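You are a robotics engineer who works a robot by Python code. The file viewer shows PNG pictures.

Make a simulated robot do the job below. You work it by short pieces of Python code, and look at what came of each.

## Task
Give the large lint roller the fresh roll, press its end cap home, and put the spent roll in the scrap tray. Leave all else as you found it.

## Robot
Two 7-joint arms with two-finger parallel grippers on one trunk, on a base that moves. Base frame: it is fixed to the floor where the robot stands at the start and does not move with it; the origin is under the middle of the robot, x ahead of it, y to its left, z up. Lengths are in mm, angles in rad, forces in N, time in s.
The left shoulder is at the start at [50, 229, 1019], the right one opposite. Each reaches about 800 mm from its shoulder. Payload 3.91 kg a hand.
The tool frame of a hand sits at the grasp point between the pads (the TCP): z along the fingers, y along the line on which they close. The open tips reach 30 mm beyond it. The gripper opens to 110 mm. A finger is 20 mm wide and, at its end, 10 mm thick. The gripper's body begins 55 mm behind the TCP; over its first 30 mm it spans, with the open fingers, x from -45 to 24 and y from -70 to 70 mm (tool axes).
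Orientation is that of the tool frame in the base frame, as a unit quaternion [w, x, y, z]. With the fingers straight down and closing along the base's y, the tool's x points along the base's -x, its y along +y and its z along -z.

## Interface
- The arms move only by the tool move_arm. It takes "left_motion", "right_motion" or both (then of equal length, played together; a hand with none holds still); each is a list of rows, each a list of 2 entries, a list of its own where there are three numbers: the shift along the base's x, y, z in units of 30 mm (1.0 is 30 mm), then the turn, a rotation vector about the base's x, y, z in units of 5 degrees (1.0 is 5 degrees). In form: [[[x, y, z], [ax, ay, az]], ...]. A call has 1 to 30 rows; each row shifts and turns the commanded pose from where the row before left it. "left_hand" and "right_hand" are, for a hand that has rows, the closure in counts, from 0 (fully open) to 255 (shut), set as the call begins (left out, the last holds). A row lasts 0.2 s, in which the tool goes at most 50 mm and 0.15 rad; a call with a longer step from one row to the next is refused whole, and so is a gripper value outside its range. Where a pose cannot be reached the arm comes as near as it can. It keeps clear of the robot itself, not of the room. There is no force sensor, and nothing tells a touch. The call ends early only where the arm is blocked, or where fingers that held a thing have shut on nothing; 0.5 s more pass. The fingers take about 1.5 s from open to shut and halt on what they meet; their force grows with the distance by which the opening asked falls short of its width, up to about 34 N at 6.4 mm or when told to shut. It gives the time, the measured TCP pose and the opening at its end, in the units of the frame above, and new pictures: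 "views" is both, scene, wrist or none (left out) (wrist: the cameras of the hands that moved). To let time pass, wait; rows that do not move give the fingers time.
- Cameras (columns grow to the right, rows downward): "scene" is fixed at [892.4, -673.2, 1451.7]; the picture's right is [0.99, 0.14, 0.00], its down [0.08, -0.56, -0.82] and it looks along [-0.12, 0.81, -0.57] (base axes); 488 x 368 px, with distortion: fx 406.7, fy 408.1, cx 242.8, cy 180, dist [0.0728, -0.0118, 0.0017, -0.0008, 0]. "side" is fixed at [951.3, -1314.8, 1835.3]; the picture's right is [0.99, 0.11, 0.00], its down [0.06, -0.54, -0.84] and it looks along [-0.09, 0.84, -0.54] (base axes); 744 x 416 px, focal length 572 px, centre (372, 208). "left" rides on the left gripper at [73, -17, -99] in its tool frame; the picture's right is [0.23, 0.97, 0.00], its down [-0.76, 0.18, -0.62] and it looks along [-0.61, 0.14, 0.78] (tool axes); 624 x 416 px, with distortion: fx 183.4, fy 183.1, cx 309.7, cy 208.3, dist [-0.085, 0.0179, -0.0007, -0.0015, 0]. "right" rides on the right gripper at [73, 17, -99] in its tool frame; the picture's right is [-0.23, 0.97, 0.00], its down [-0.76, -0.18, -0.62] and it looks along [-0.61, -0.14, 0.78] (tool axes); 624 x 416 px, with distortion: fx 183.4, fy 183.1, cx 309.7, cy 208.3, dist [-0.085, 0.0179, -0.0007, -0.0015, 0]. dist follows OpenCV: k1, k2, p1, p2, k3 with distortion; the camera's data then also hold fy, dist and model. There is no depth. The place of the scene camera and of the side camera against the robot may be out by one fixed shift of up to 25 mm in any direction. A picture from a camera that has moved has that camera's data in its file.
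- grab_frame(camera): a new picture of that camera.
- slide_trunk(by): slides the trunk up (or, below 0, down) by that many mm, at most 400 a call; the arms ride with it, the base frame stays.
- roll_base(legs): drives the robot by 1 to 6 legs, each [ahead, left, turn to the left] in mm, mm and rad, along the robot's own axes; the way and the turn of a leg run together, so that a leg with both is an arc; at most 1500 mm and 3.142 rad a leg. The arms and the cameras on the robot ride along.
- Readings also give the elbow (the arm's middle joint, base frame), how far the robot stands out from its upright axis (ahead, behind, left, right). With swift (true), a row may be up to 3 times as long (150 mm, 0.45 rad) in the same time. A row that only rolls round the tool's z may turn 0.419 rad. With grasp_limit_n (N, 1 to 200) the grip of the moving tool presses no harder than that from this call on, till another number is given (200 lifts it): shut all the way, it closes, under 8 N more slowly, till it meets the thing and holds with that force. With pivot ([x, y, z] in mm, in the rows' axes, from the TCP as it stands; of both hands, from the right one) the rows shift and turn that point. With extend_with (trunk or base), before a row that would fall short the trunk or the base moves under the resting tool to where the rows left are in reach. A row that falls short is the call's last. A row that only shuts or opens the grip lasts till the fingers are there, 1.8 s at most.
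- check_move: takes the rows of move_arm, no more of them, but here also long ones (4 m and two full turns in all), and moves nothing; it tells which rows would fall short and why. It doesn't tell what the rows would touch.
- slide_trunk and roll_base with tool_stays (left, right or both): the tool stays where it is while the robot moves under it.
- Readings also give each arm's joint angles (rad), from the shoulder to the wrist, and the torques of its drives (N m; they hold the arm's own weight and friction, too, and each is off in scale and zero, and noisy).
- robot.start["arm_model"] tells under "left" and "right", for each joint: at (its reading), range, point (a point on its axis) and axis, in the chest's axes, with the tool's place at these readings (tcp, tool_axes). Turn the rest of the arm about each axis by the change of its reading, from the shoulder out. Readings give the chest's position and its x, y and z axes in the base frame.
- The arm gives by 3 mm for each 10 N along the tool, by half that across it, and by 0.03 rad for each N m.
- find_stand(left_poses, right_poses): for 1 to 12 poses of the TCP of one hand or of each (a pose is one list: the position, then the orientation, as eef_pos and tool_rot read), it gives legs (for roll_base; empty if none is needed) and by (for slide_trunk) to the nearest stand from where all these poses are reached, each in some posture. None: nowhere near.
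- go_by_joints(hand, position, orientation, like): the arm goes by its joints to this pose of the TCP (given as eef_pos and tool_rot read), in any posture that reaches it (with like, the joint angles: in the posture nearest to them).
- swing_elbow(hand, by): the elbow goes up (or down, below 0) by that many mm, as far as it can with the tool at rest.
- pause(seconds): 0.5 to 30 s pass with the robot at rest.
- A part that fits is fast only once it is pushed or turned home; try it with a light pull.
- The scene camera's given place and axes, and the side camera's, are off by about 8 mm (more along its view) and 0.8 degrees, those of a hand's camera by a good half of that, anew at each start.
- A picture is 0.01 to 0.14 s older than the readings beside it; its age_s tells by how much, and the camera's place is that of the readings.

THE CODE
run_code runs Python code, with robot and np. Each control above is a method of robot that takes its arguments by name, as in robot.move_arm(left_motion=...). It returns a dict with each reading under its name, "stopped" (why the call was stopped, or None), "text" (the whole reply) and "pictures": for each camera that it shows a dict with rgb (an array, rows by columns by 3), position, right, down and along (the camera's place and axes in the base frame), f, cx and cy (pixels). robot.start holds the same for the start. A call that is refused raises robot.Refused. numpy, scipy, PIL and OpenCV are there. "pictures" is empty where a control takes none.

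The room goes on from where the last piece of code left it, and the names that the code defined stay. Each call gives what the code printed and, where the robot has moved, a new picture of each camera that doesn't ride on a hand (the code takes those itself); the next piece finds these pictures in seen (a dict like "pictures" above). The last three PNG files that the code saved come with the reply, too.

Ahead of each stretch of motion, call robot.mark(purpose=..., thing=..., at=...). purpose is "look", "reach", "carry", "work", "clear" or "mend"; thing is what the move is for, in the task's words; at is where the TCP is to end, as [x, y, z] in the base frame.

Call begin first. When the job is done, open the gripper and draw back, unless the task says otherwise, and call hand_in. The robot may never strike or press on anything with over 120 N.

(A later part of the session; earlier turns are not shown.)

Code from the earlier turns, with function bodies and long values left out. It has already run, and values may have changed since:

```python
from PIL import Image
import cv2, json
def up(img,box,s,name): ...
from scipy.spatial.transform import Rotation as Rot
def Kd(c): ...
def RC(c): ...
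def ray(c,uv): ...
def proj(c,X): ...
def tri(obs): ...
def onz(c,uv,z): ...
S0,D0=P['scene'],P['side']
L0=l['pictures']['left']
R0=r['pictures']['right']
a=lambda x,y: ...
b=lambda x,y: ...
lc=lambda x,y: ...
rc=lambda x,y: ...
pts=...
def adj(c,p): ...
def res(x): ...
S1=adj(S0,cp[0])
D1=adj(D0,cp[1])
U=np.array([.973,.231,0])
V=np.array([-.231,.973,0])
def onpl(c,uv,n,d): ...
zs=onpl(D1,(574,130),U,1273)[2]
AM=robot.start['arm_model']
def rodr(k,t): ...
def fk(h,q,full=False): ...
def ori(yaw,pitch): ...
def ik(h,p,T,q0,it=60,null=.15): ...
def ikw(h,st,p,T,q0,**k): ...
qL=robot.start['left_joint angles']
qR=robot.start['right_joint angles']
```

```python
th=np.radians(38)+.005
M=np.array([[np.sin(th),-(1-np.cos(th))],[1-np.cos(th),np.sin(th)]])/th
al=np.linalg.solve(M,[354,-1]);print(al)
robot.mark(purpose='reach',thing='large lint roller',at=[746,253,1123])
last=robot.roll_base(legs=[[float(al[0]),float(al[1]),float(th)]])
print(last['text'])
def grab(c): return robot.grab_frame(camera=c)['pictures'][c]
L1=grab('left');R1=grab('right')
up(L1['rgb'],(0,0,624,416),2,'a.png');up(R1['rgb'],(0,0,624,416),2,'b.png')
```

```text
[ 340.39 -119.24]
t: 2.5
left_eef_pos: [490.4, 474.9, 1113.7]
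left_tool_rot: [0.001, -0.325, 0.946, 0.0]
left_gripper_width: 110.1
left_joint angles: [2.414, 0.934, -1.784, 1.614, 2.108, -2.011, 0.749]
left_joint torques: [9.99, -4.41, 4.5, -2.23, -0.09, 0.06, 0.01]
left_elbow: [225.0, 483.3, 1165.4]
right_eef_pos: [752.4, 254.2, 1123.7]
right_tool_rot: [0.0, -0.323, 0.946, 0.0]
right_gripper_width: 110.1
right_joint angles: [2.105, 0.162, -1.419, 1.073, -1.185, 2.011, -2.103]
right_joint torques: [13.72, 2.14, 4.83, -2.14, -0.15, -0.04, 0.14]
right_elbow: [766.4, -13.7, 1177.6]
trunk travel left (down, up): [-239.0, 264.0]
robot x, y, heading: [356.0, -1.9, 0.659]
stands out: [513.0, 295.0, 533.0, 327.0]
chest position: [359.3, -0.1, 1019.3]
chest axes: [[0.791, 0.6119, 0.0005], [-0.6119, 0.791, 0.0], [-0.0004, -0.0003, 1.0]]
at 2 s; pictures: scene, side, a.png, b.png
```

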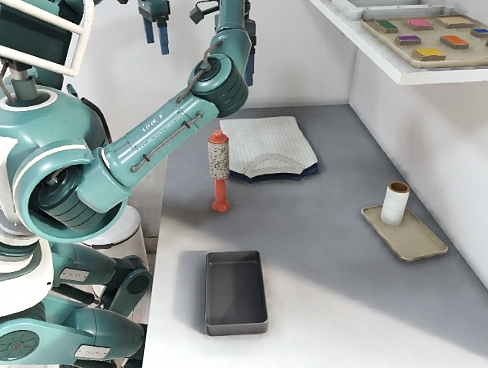

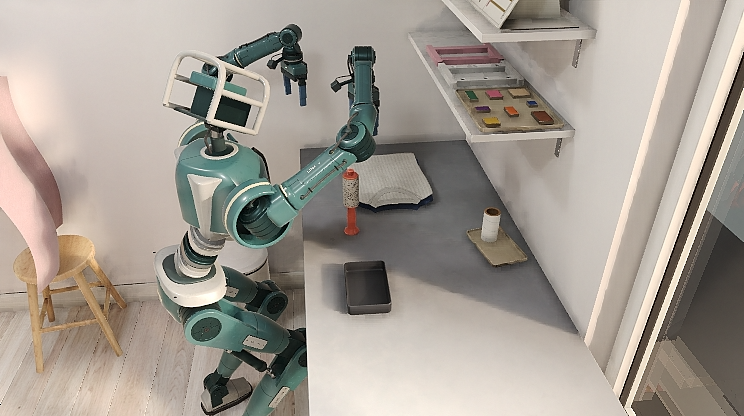

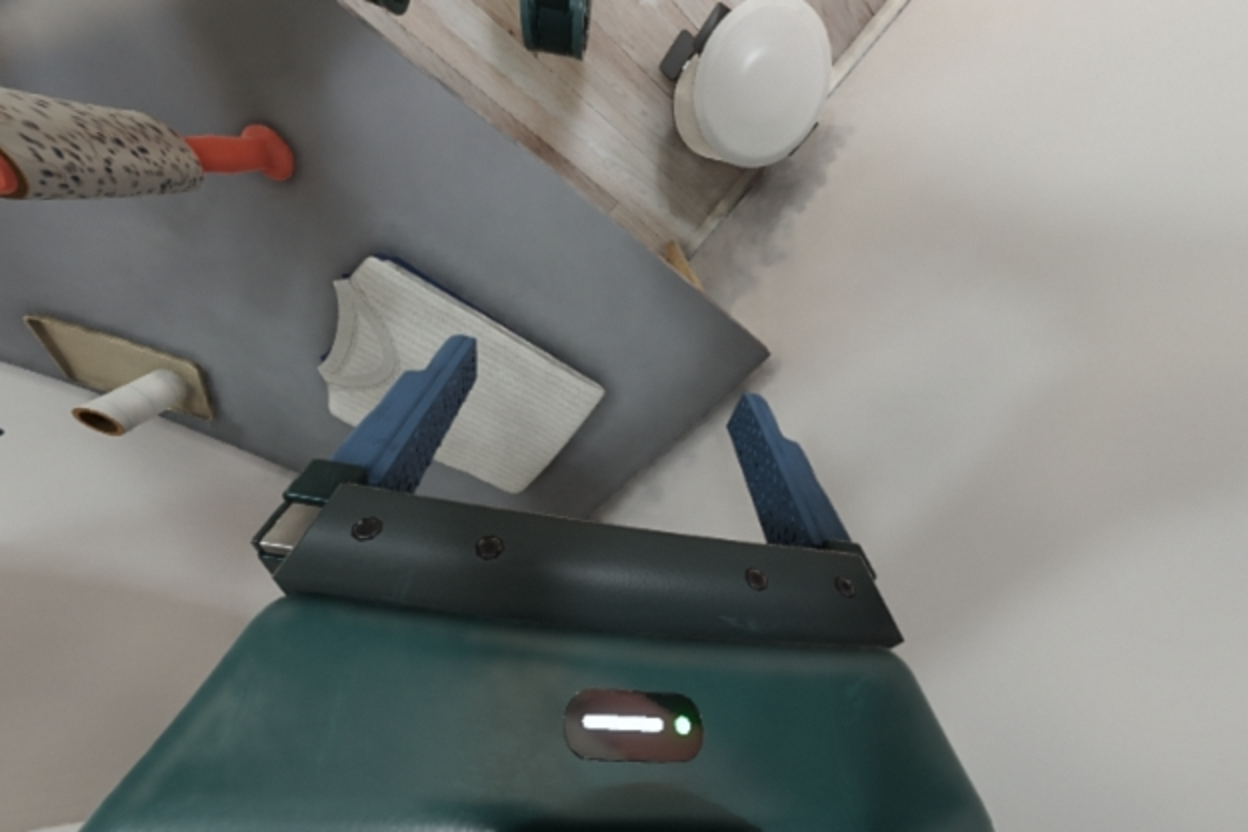

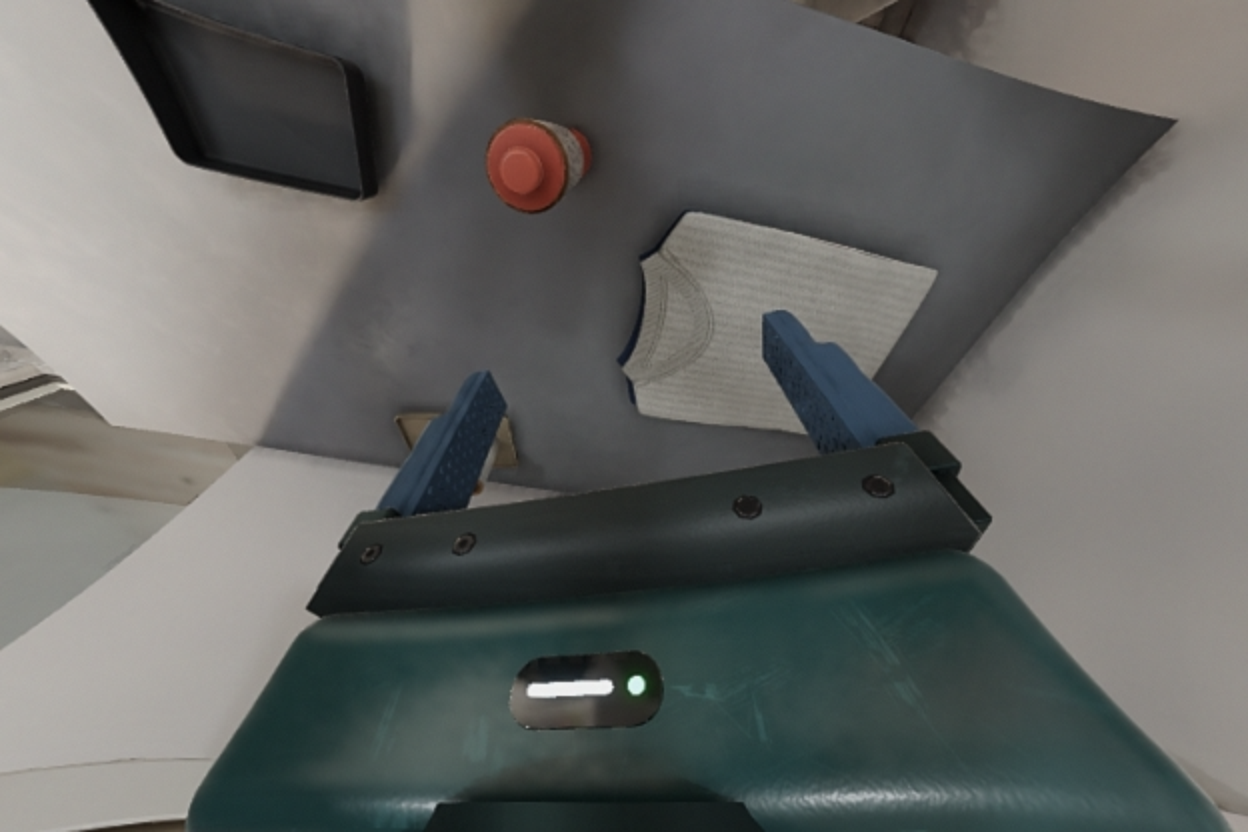

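```python
up(R1['rgb'],(230,45,310,125),12,'a.png');up(L1['rgb'],(0,30,160,230),6,'b.png');up(seen['side']['rgb'],(250,20,400,130),8,'c.png')
h2=lambda x,y:(x/2-.5,y/2-.5)
print(R1['position'],L1['position'])
print('knob',tri([(S1,a(231,127)),(D1,b(253,201)),(R1,h2(520,172))]))
print('foot',tri([(S1,a(244,428)),(D1,b(257,506)),(L0,lc(559,253)),(L1,h2(268,153))]))
print('ftop',tri([(S1,a(955,346)),(D1,b(962,407)),(L1,h2(97,421))]))
print('tabFL',tri([(S1,a(52,45)),(R1,h2(1177,120)),(L1,h2(770,353))]))
```

```text
[ 684.6  223.9 1223.4] [ 440.7  417.1 1212.1]
knob (array([718.3, 179.2, 988.8]), [array([ 0.9, -0.1]), array([ 0.3, -0.1]), array([ 0.2, -3.3])])
foot (array([720.7, 180. , 766.7]), [array([ 1.8, -1.3]), array([ 1.8, -0.7]), array([ 0.9, -1.5]), array([-2.2, -5.4])])
ftop (array([1154.2,  193.2,  866.1]), [array([ 0.3, -1. ]), array([ 0.8, -0.7]), array([ 0.9, -2.1])])
tabFL (array([428.4, 732.3, 765.2]), [array([ 0.9, -0.4]), array([0.2, 0.4]), array([ 0.7, -1.5])])
at 2 s; pictures: a.png, b.png, c.png
```

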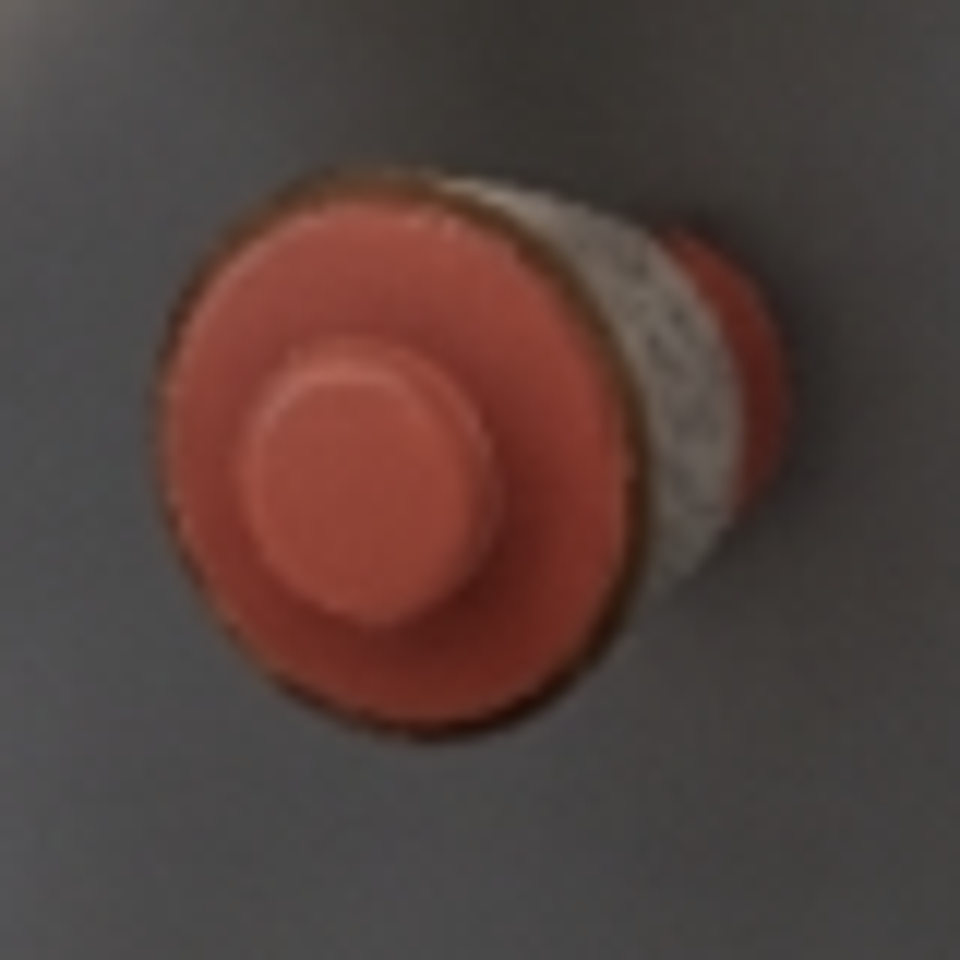

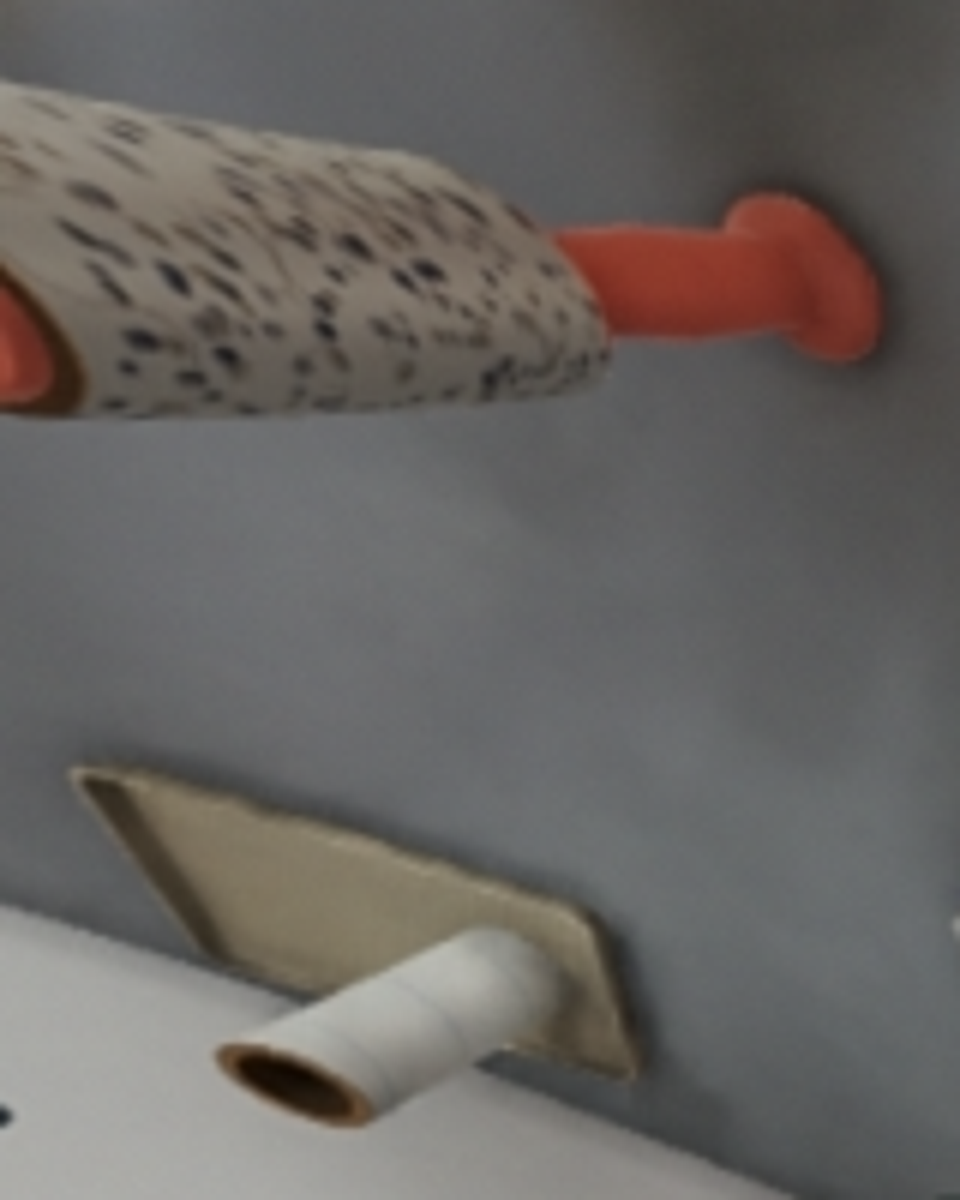

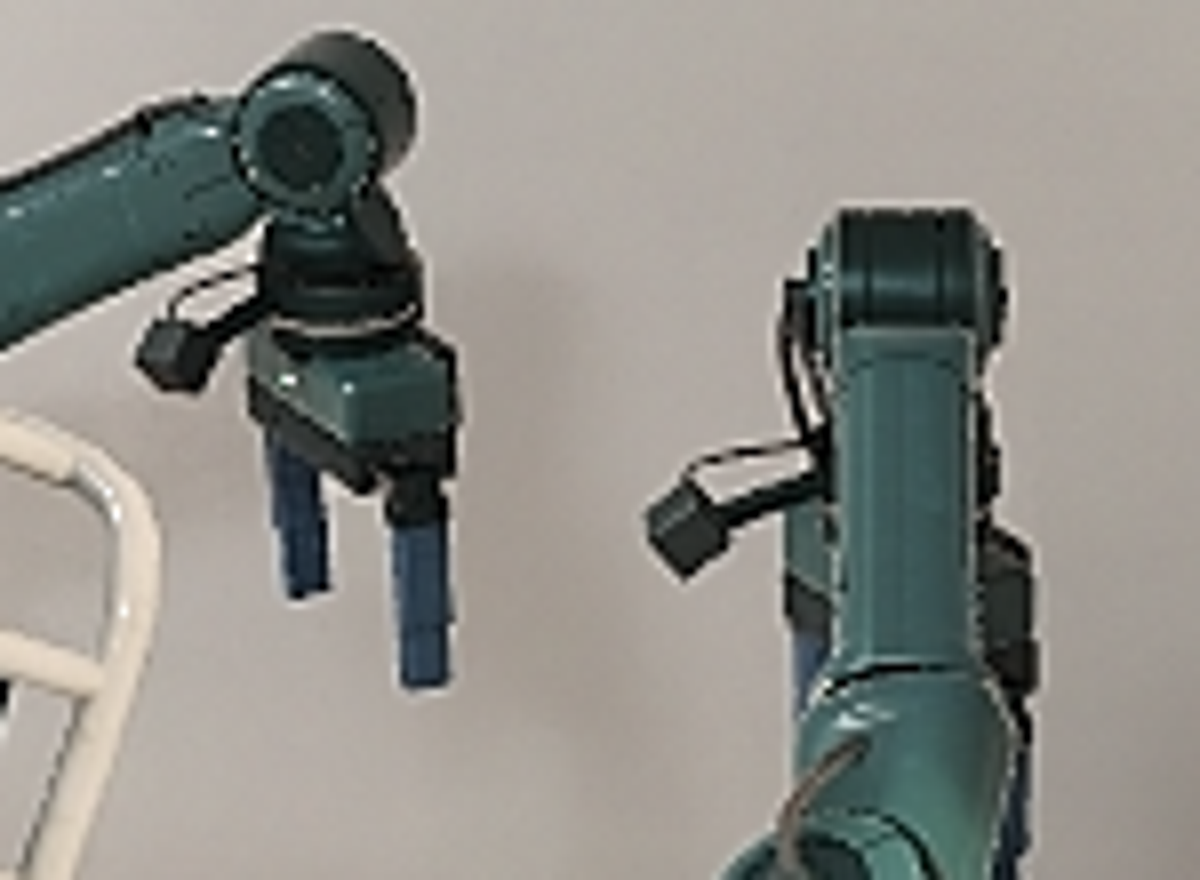

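```python
def pose(h,r=None):
    r=r or last;q=r[h+'_tool_rot'];return np.array(r[h+'_eef_pos'],float),Rot.from_quat([q[1],q[2],q[3],q[0]]).as_matrix()
def rows(start,path):
    out=[];p0,T0=start
    for p,T in path:
        out.append([((np.array(p)-p0)/30).tolist(),(np.degrees(Rot.from_matrix(T@T0.T).as_rotvec())/5).tolist()]);p0,T0=np.array(p,float),T
    return out
from math import comb
def ease(n): 
    t=np.arange(1,n+1)/n;return .5*t+.5*(3*t*t-2*t**3)
def bez(ctrl,n):
    C=np.array(ctrl,float);k=len(C)-1;out=[]
    for t in ease(n):
        x=sum(comb(k,i)*t**i*(1-t)**(k-i)*C[i] for i in range(k+1));out.append((x[:3],ori(x[3],x[4])))
    return out
def mx(r): 
    r=np.array(r);return np.linalg.norm(r[:,0],axis=1).max()*30,np.radians(np.linalg.norm(r[:,1],axis=1).max()*5)
AX=np.array([719,177.])
pl=np.r_[AX,824]-ori(310,15)[:,2]*75
pathL=bez([[*pose('left')[0],218,90],[580,390,960,270,55],[*pl,310,15]],19)
pathR=bez([[*pose('right')[0],217.7,90],[719,177,1068,105,90]],19)
rl=rows(pose('left'),pathL);rr=rows(pose('right'),pathR);print(pl,mx(rl),mx(rr))
ST=(359.3,0,37.7,1019)
q=last['left_joint angles']
for p,T in pathL:
    q,e,m,el=ikw('left',ST,p,T,q,it=20);print(p.round(),q,round(e,1),el.round())
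print(robot.check_move(left_motion=rl,right_motion=rr)['text'])
```

```text
[672.43 232.5  843.41] (np.float64(26.706483715672505), np.float64(0.1362148949372779)) (np.float64(6.633528745416229), np.float64(0.1293352844752769))
[ 496.  470. 1104.] [ 2.4   0.91 -1.8   1.61  2.13 -2.    0.83] 0.0 [ 229.  483. 1167.]
[ 503.  463. 1093.] [ 2.37  0.89 -1.81  1.61  2.16 -1.99  0.91] 0.0 [ 237.  485. 1166.]
[ 511.  455. 1080.] [ 2.33  0.87 -1.81  1.61  2.2  -1.97  1.01] 0.0 [ 246.  487. 1163.]
[ 520.  445. 1065.] [ 2.28  0.86 -1.8   1.61  2.23 -1.95  1.13] 0.0 [ 256.  490. 1157.]
[ 529.  435. 1049.] [ 2.21  0.85 -1.78  1.61  2.27 -1.92  1.25] 0.0 [ 266.  494. 1148.]
[ 540.  423. 1032.] [ 2.14  0.84 -1.75  1.61  2.31 -1.88  1.37] 0.0 [ 276.  499. 1135.]
[ 551.  409. 1014.] [ 2.05  0.84 -1.7   1.62  2.33 -1.83  1.49] 0.0 [ 284.  505. 1119.]
[563. 395. 996.] [ 1.95  0.84 -1.64  1.63  2.35 -1.77  1.61] 0.0 [ 289.  510. 1100.]
[575. 380. 978.] [ 1.84  0.85 -1.57  1.66  2.36 -1.69  1.73] 0.0 [ 293.  515. 1077.]
[587. 364. 960.] [ 1.72  0.86 -1.49  1.69  2.35 -1.59  1.83] 0.0 [ 293.  519. 1053.]
[599. 347. 943.] [ 1.6   0.87 -1.41  1.73  2.34 -1.48  1.92] 0.0 [ 292.  520. 1028.]
[610. 331. 926.] [ 1.47  0.88 -1.33  1.78  2.31 -1.37  2.  ] 0.0 [ 289.  520. 1002.]
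[622. 314. 911.] [ 1.34  0.88 -1.26  1.83  2.26 -1.24  2.06] 0.0 [286. 518. 977.]
[632. 297. 896.] [ 1.22  0.87 -1.2   1.88  2.21 -1.11  2.12] 0.0 [282. 514. 953.]
[642. 282. 882.] [ 1.11  0.86 -1.16  1.92  2.15 -0.99  2.16] 0.0 [279. 509. 931.]
[652. 267. 870.] [ 1.02  0.84 -1.13  1.96  2.09 -0.87  2.19] 0.0 [277. 502. 911.]
[660. 254. 859.] [ 0.94  0.82 -1.12  1.99  2.03 -0.75  2.22] 0.0 [276. 495. 894.]
[667. 242. 851.] [ 0.88  0.8  -1.12  2.    1.97 -0.66  2.24] 0.0 [275. 489. 879.]
[672. 232. 843.] [ 0.83  0.78 -1.12  2.01  1.92 -0.58  2.25] 0.0 [276. 483. 868.]
every row is in reach
at 2 s; pictures: scene, side
```

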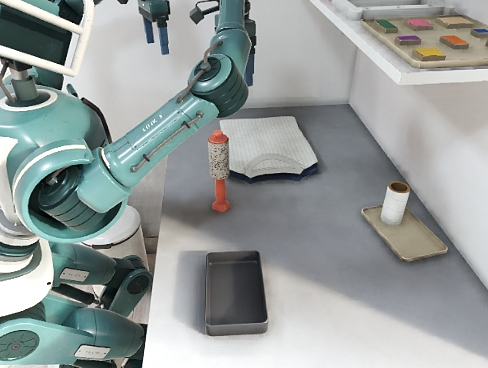

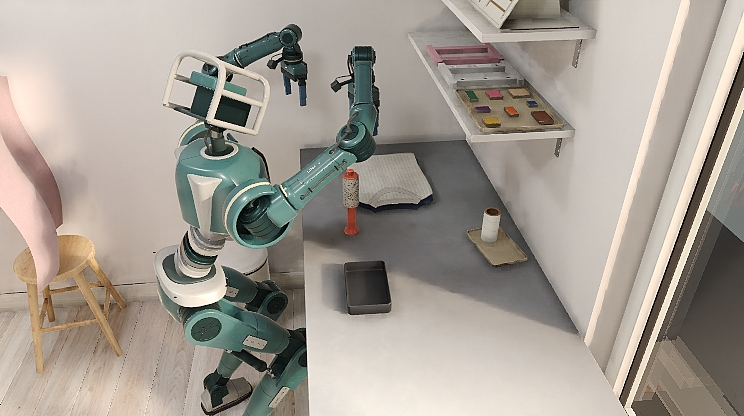

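```python
cnt=lambda w:int(round(255*(1-w/110)))
robot.mark(purpose='reach',thing='large lint roller',at=pl.tolist())
last=robot.move_arm(left_motion=rl,right_motion=rr,left_hand=cnt(66),right_hand=cnt(55))
print(last['text'])
L2=grab('left');R2=grab('right');st2=last
up(L2['rgb'],(0,0,624,416),2,'a.png');up(R2['rgb'],(0,0,624,416),2,'b.png')
```

```text
t: 6.8
left_eef_pos: [672.7, 232.0, 843.3]
left_tool_rot: [0.256, 0.719, -0.337, 0.552]
left_gripper_width: 65.7
left_joint angles: [1.239, 0.838, -1.614, 2.014, 2.478, -0.332, 1.834]
left_joint torques: [11.83, 1.38, 5.7, 1.84, 0.22, 0.24, 0.04]
left_elbow: [293.4, 510.1, 945.6]
right_eef_pos: [719.3, 179.1, 1066.9]
right_tool_rot: [0.001, 0.607, 0.794, 0.001]
right_gripper_width: 55.3
right_joint angles: [2.468, 0.405, -1.953, 1.648, -0.771, 1.569, -0.101]
right_joint torques: [10.59, 0.59, 4.7, -4.74, -0.16, 0.1, 0.06]
right_elbow: [755.8, -117.1, 1242.5]
left joints allow a turn about the tool's z of: [5.236, -1.396]
right joints allow a turn about the tool's z of: [3.491, -3.142]
trunk travel left (down, up): [-239.0, 264.0]
robot x, y, heading: [362.7, -4.5, 0.662]
stands out: [461.0, 295.0, 506.0, 402.0]
chest position: [361.2, -0.5, 1019.6]
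chest axes: [[0.7907, 0.6122, 0.0], [-0.6122, 0.7907, 0.0], [0.0, 0.0, 1.0]]
at 7 s; pictures: scene, side, a.png, b.png
```

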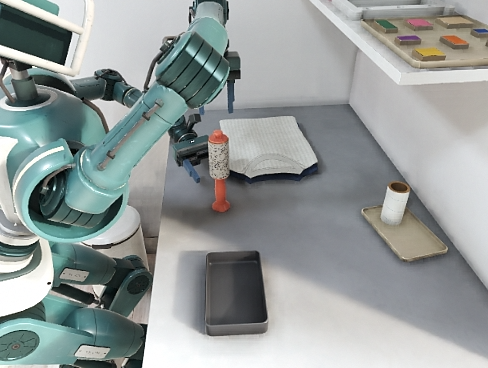

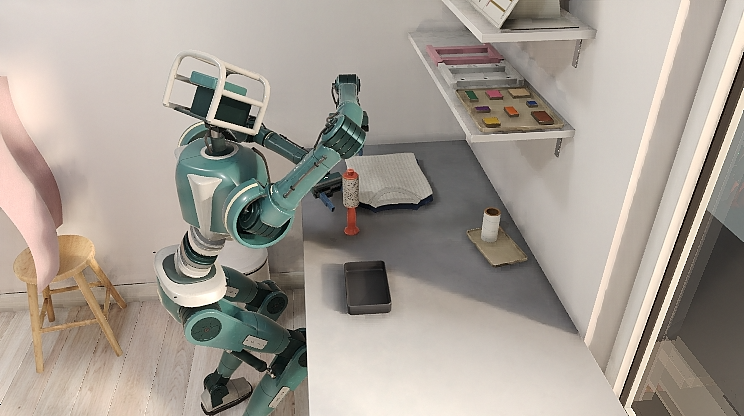

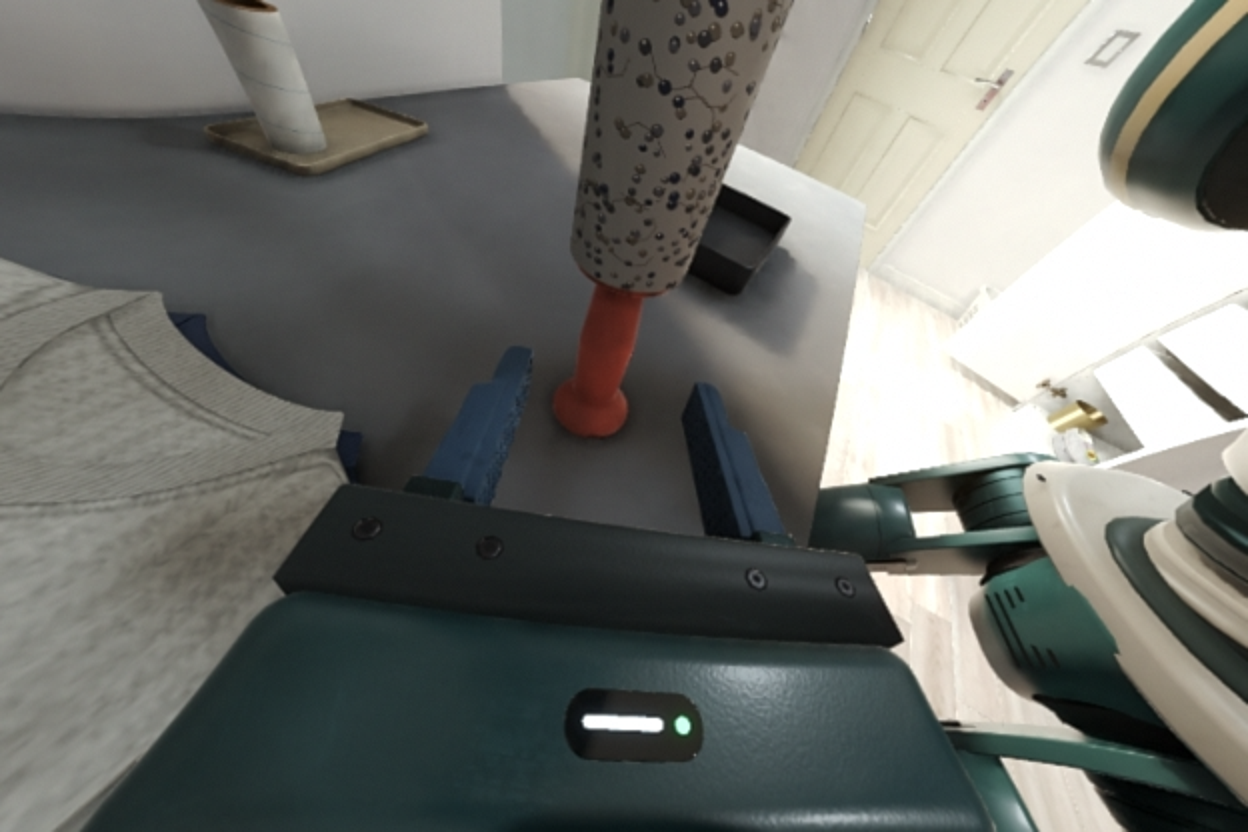

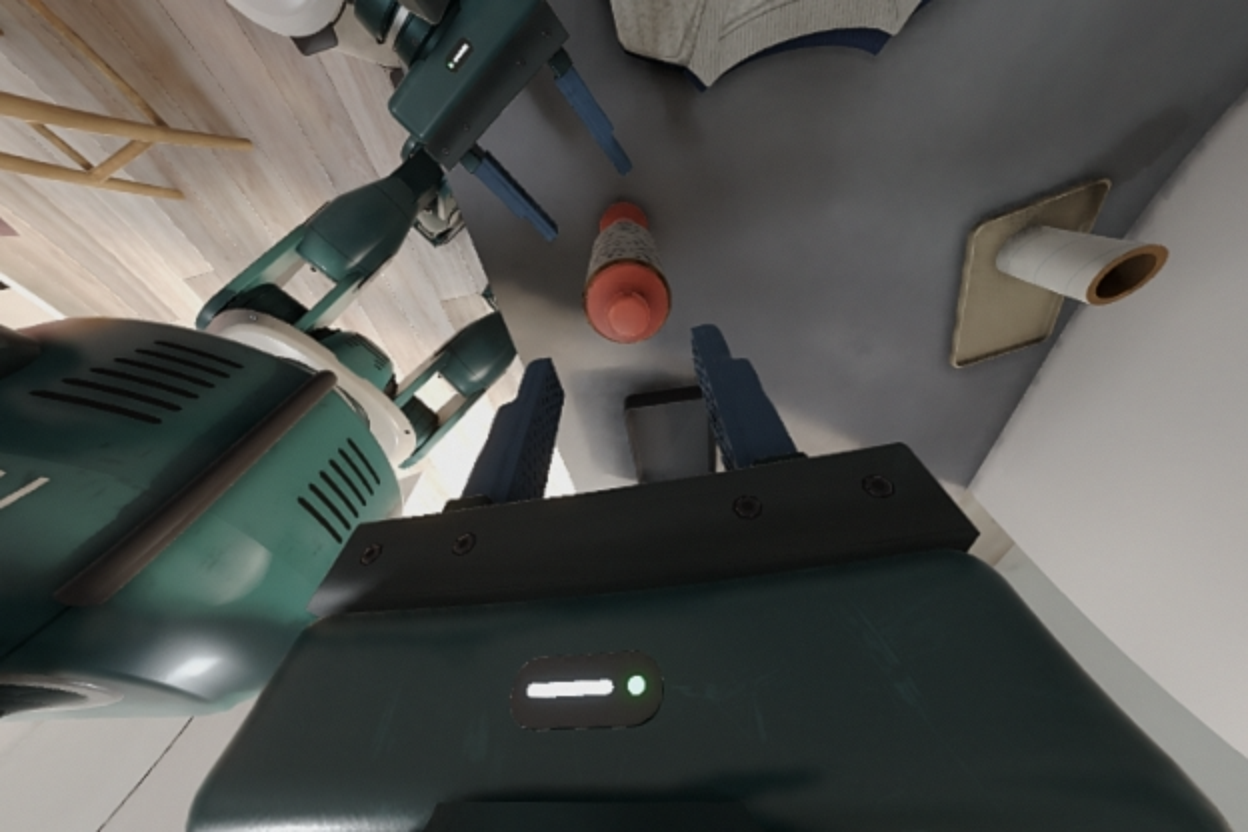

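```python
from PIL import ImageDraw
def circ(c,r,n=40):
    t=np.linspace(0,2*np.pi,n,endpoint=False);return np.array(c)+r*np.c_[np.cos(t),np.sin(t),0*t]
def ov(c,box,s,name,sets=(),gam=1):
    img=(255*(c['rgb']/255.)**gam).astype(np.uint8)
    im=Image.fromarray(img).crop(box);im=im.resize((im.width*s,im.height*s),Image.BICUBIC);d=ImageDraw.Draw(im)
    for i,X in enumerate(sets):
        for u,v in proj(c,X):
            x,y=(u+.5-box[0])*s,(v+.5-box[1])*s;d.ellipse([x-1.5,y-1.5,x+1.5,y+1.5],fill=['lime','yellow','cyan','magenta','white'][i%5])
    if name:im.save(name)
    return im
def tips(h,r=None):
    r=r or last;p,T=pose(h,r);w=r[h+'_gripper_width']/2
    return np.array([p+T@np.array([x,y,z]) for x in(-10,10) for y in(-w,w) for z in(30,20,10,0,-10,-20)])
mod=[circ([719,177,989],11),circ([719,177,970],24.5),circ([719,177,868],24.5),circ([719,177,766],23)]
ov(L2,(220,90,390,260),7,'a.png',[tips('left')]+mod,.7)
ov(R2,(240,90,400,250),7,'b.png',[tips('right')]+mod,.7)
ov(R2,(460,70,600,200),7,'c.png',[circ([1152,185,870],26),circ([1152,185,768],26)],.8)
```

```text
at 7 s; pictures: a.png, b.png, c.png
```

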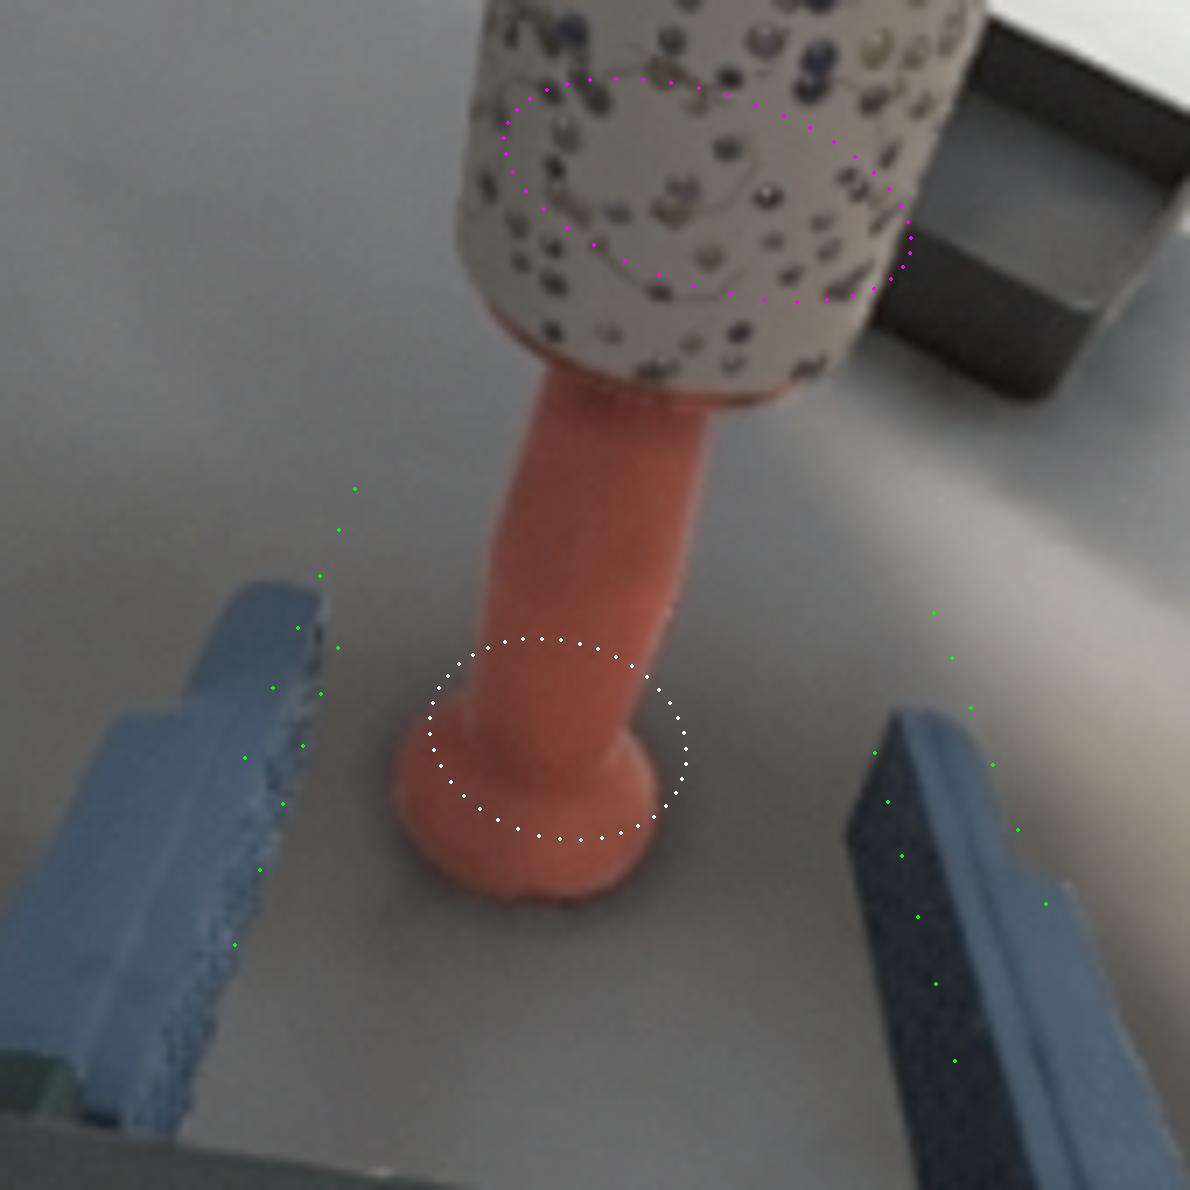

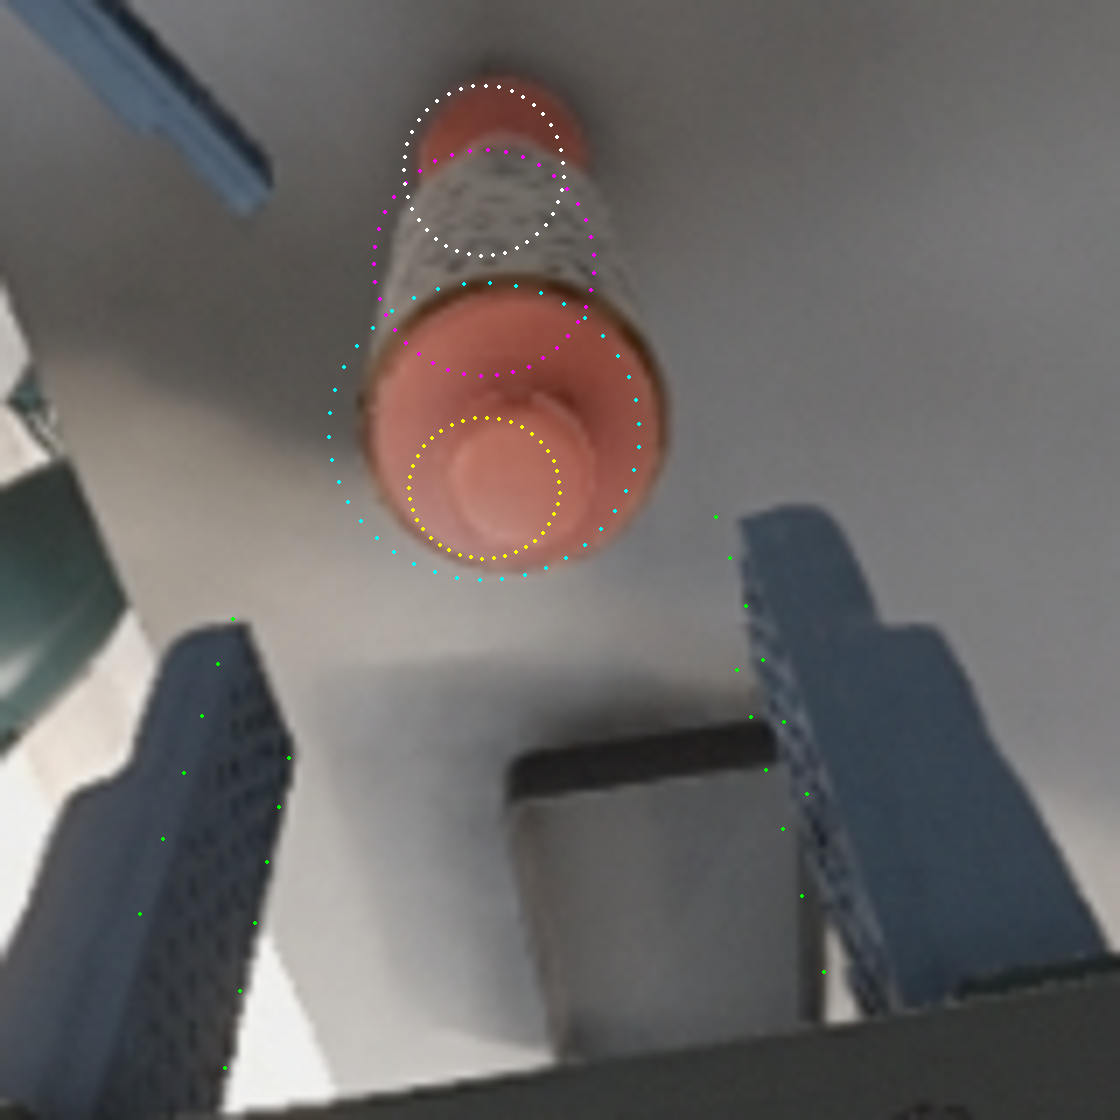

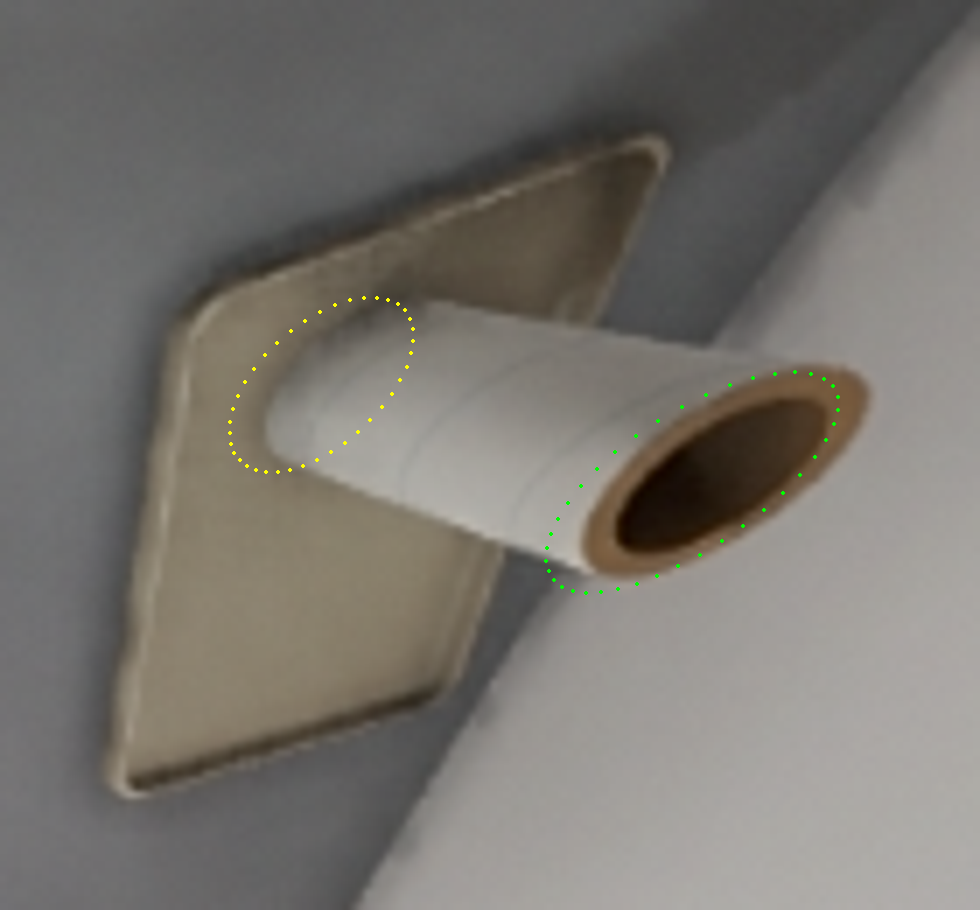

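```python
def mont(items,name,s=12,w=24,cols=5,gam=.7):
    n=len(items);im=Image.new('RGB',(cols*300,((n+cols-1)//cols)*300));d=ImageDraw.Draw(im)
    for i,(c,uv,lab) in enumerate(items):
        M=np.array([[1/s,0,uv[0]-149.5/s],[0,1/s,uv[1]-149.5/s]])
        t=cv2.warpAffine((255*(c['rgb']/255.)**gam).astype(np.uint8),M,(300,300),flags=cv2.INTER_CUBIC|cv2.WARP_INVERSE_MAP)
        x,y=(i%cols)*300,(i//cols)*300;im.paste(Image.fromarray(t),(x,y));d.ellipse([x+148,y+148,x+152,y+152],fill='lime');d.text((x+3,y+3),lab,fill='red');d.rectangle([x,y,x+300,y+300],outline='black')
    im.save(name)
cams={'S':S0,'D':D0,'L0':L0,'R0':R0,'L1':L1,'R1':R1,'L2':L2,'R2':R2}
z=lambda box,s:(lambda x,y:(box[0]+x/s-.5,box[1]+y/s-.5))
l2=z((220,90),7);r2=z((240,90),7);r2c=z((460,70),7);r1=z((230,45),12);l1=z((0,30),6)
PT={n:{(k+'0' if k in'LR' else k):v for k,v in d.items()} for n,d in pts.items()}
PT['knob'].update(R1=r1(358,490),R2=r2(520,478))
PT['foot'].update(L1=l1(803,277),L2=l2(528,790))
PT['ftop'].update(L1=l1(294,1084),R2=r2c(722,473))
PT['fbot'].update(R2=r2c(355,386))
PT['tabFL'].update(R1=h2(1177,120),L1=h2(770,353))
PT['trFR'].update(R1=h2(361,197));PT['trNR'].update(R1=h2(184,161));PT['trFL'].update(R1=h2(343,64),R2=r2(508,807),L2=l2(1087,306));PT['trNL'].update(L2=h2(791,218))
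PT['shFL'].update(R1=h2(937,271),L1=h2(605,392));PT['shFR'].update(L1=h2(516,493))
PT['shC'].update(R1=h2(641,263),L1=h2(333,281),R2=h2(708,86),L2=h2(343,413))
PT['shC2']={'S':a(562,297),'D':b(590,369),'R1':h2(622,369),'L1':h2(318,368),'L2':h2(161,293),'R2':h2(895,35)}
PT['tanN'].update(L1=l1(75,773),R2=r2c(122,790),R1=h2(396,416),L2=h2(427,126));PT['tanL'].update(L1=l1(580,912),R2=r2c(203,313),L2=h2(309,167));PT['tanR'].update(R2=r2c(452,692),L2=h2(350,99))
PT['tanF']={'L1':l1(635,1078),'R2':r2c(665,143),'L2':h2(207,128)}
it=[(cams[k],uv,n+' '+k) for n,d in PT.items() for k,uv in d.items() if n not in('foot','fbot')]
print(len(it))
mont(it[:25],'a.png');mont(it[25:50],'b.png');mont(it[50:75],'c.png')
```

```text
77
at 7 s; pictures: a.png, b.png, c.png
```

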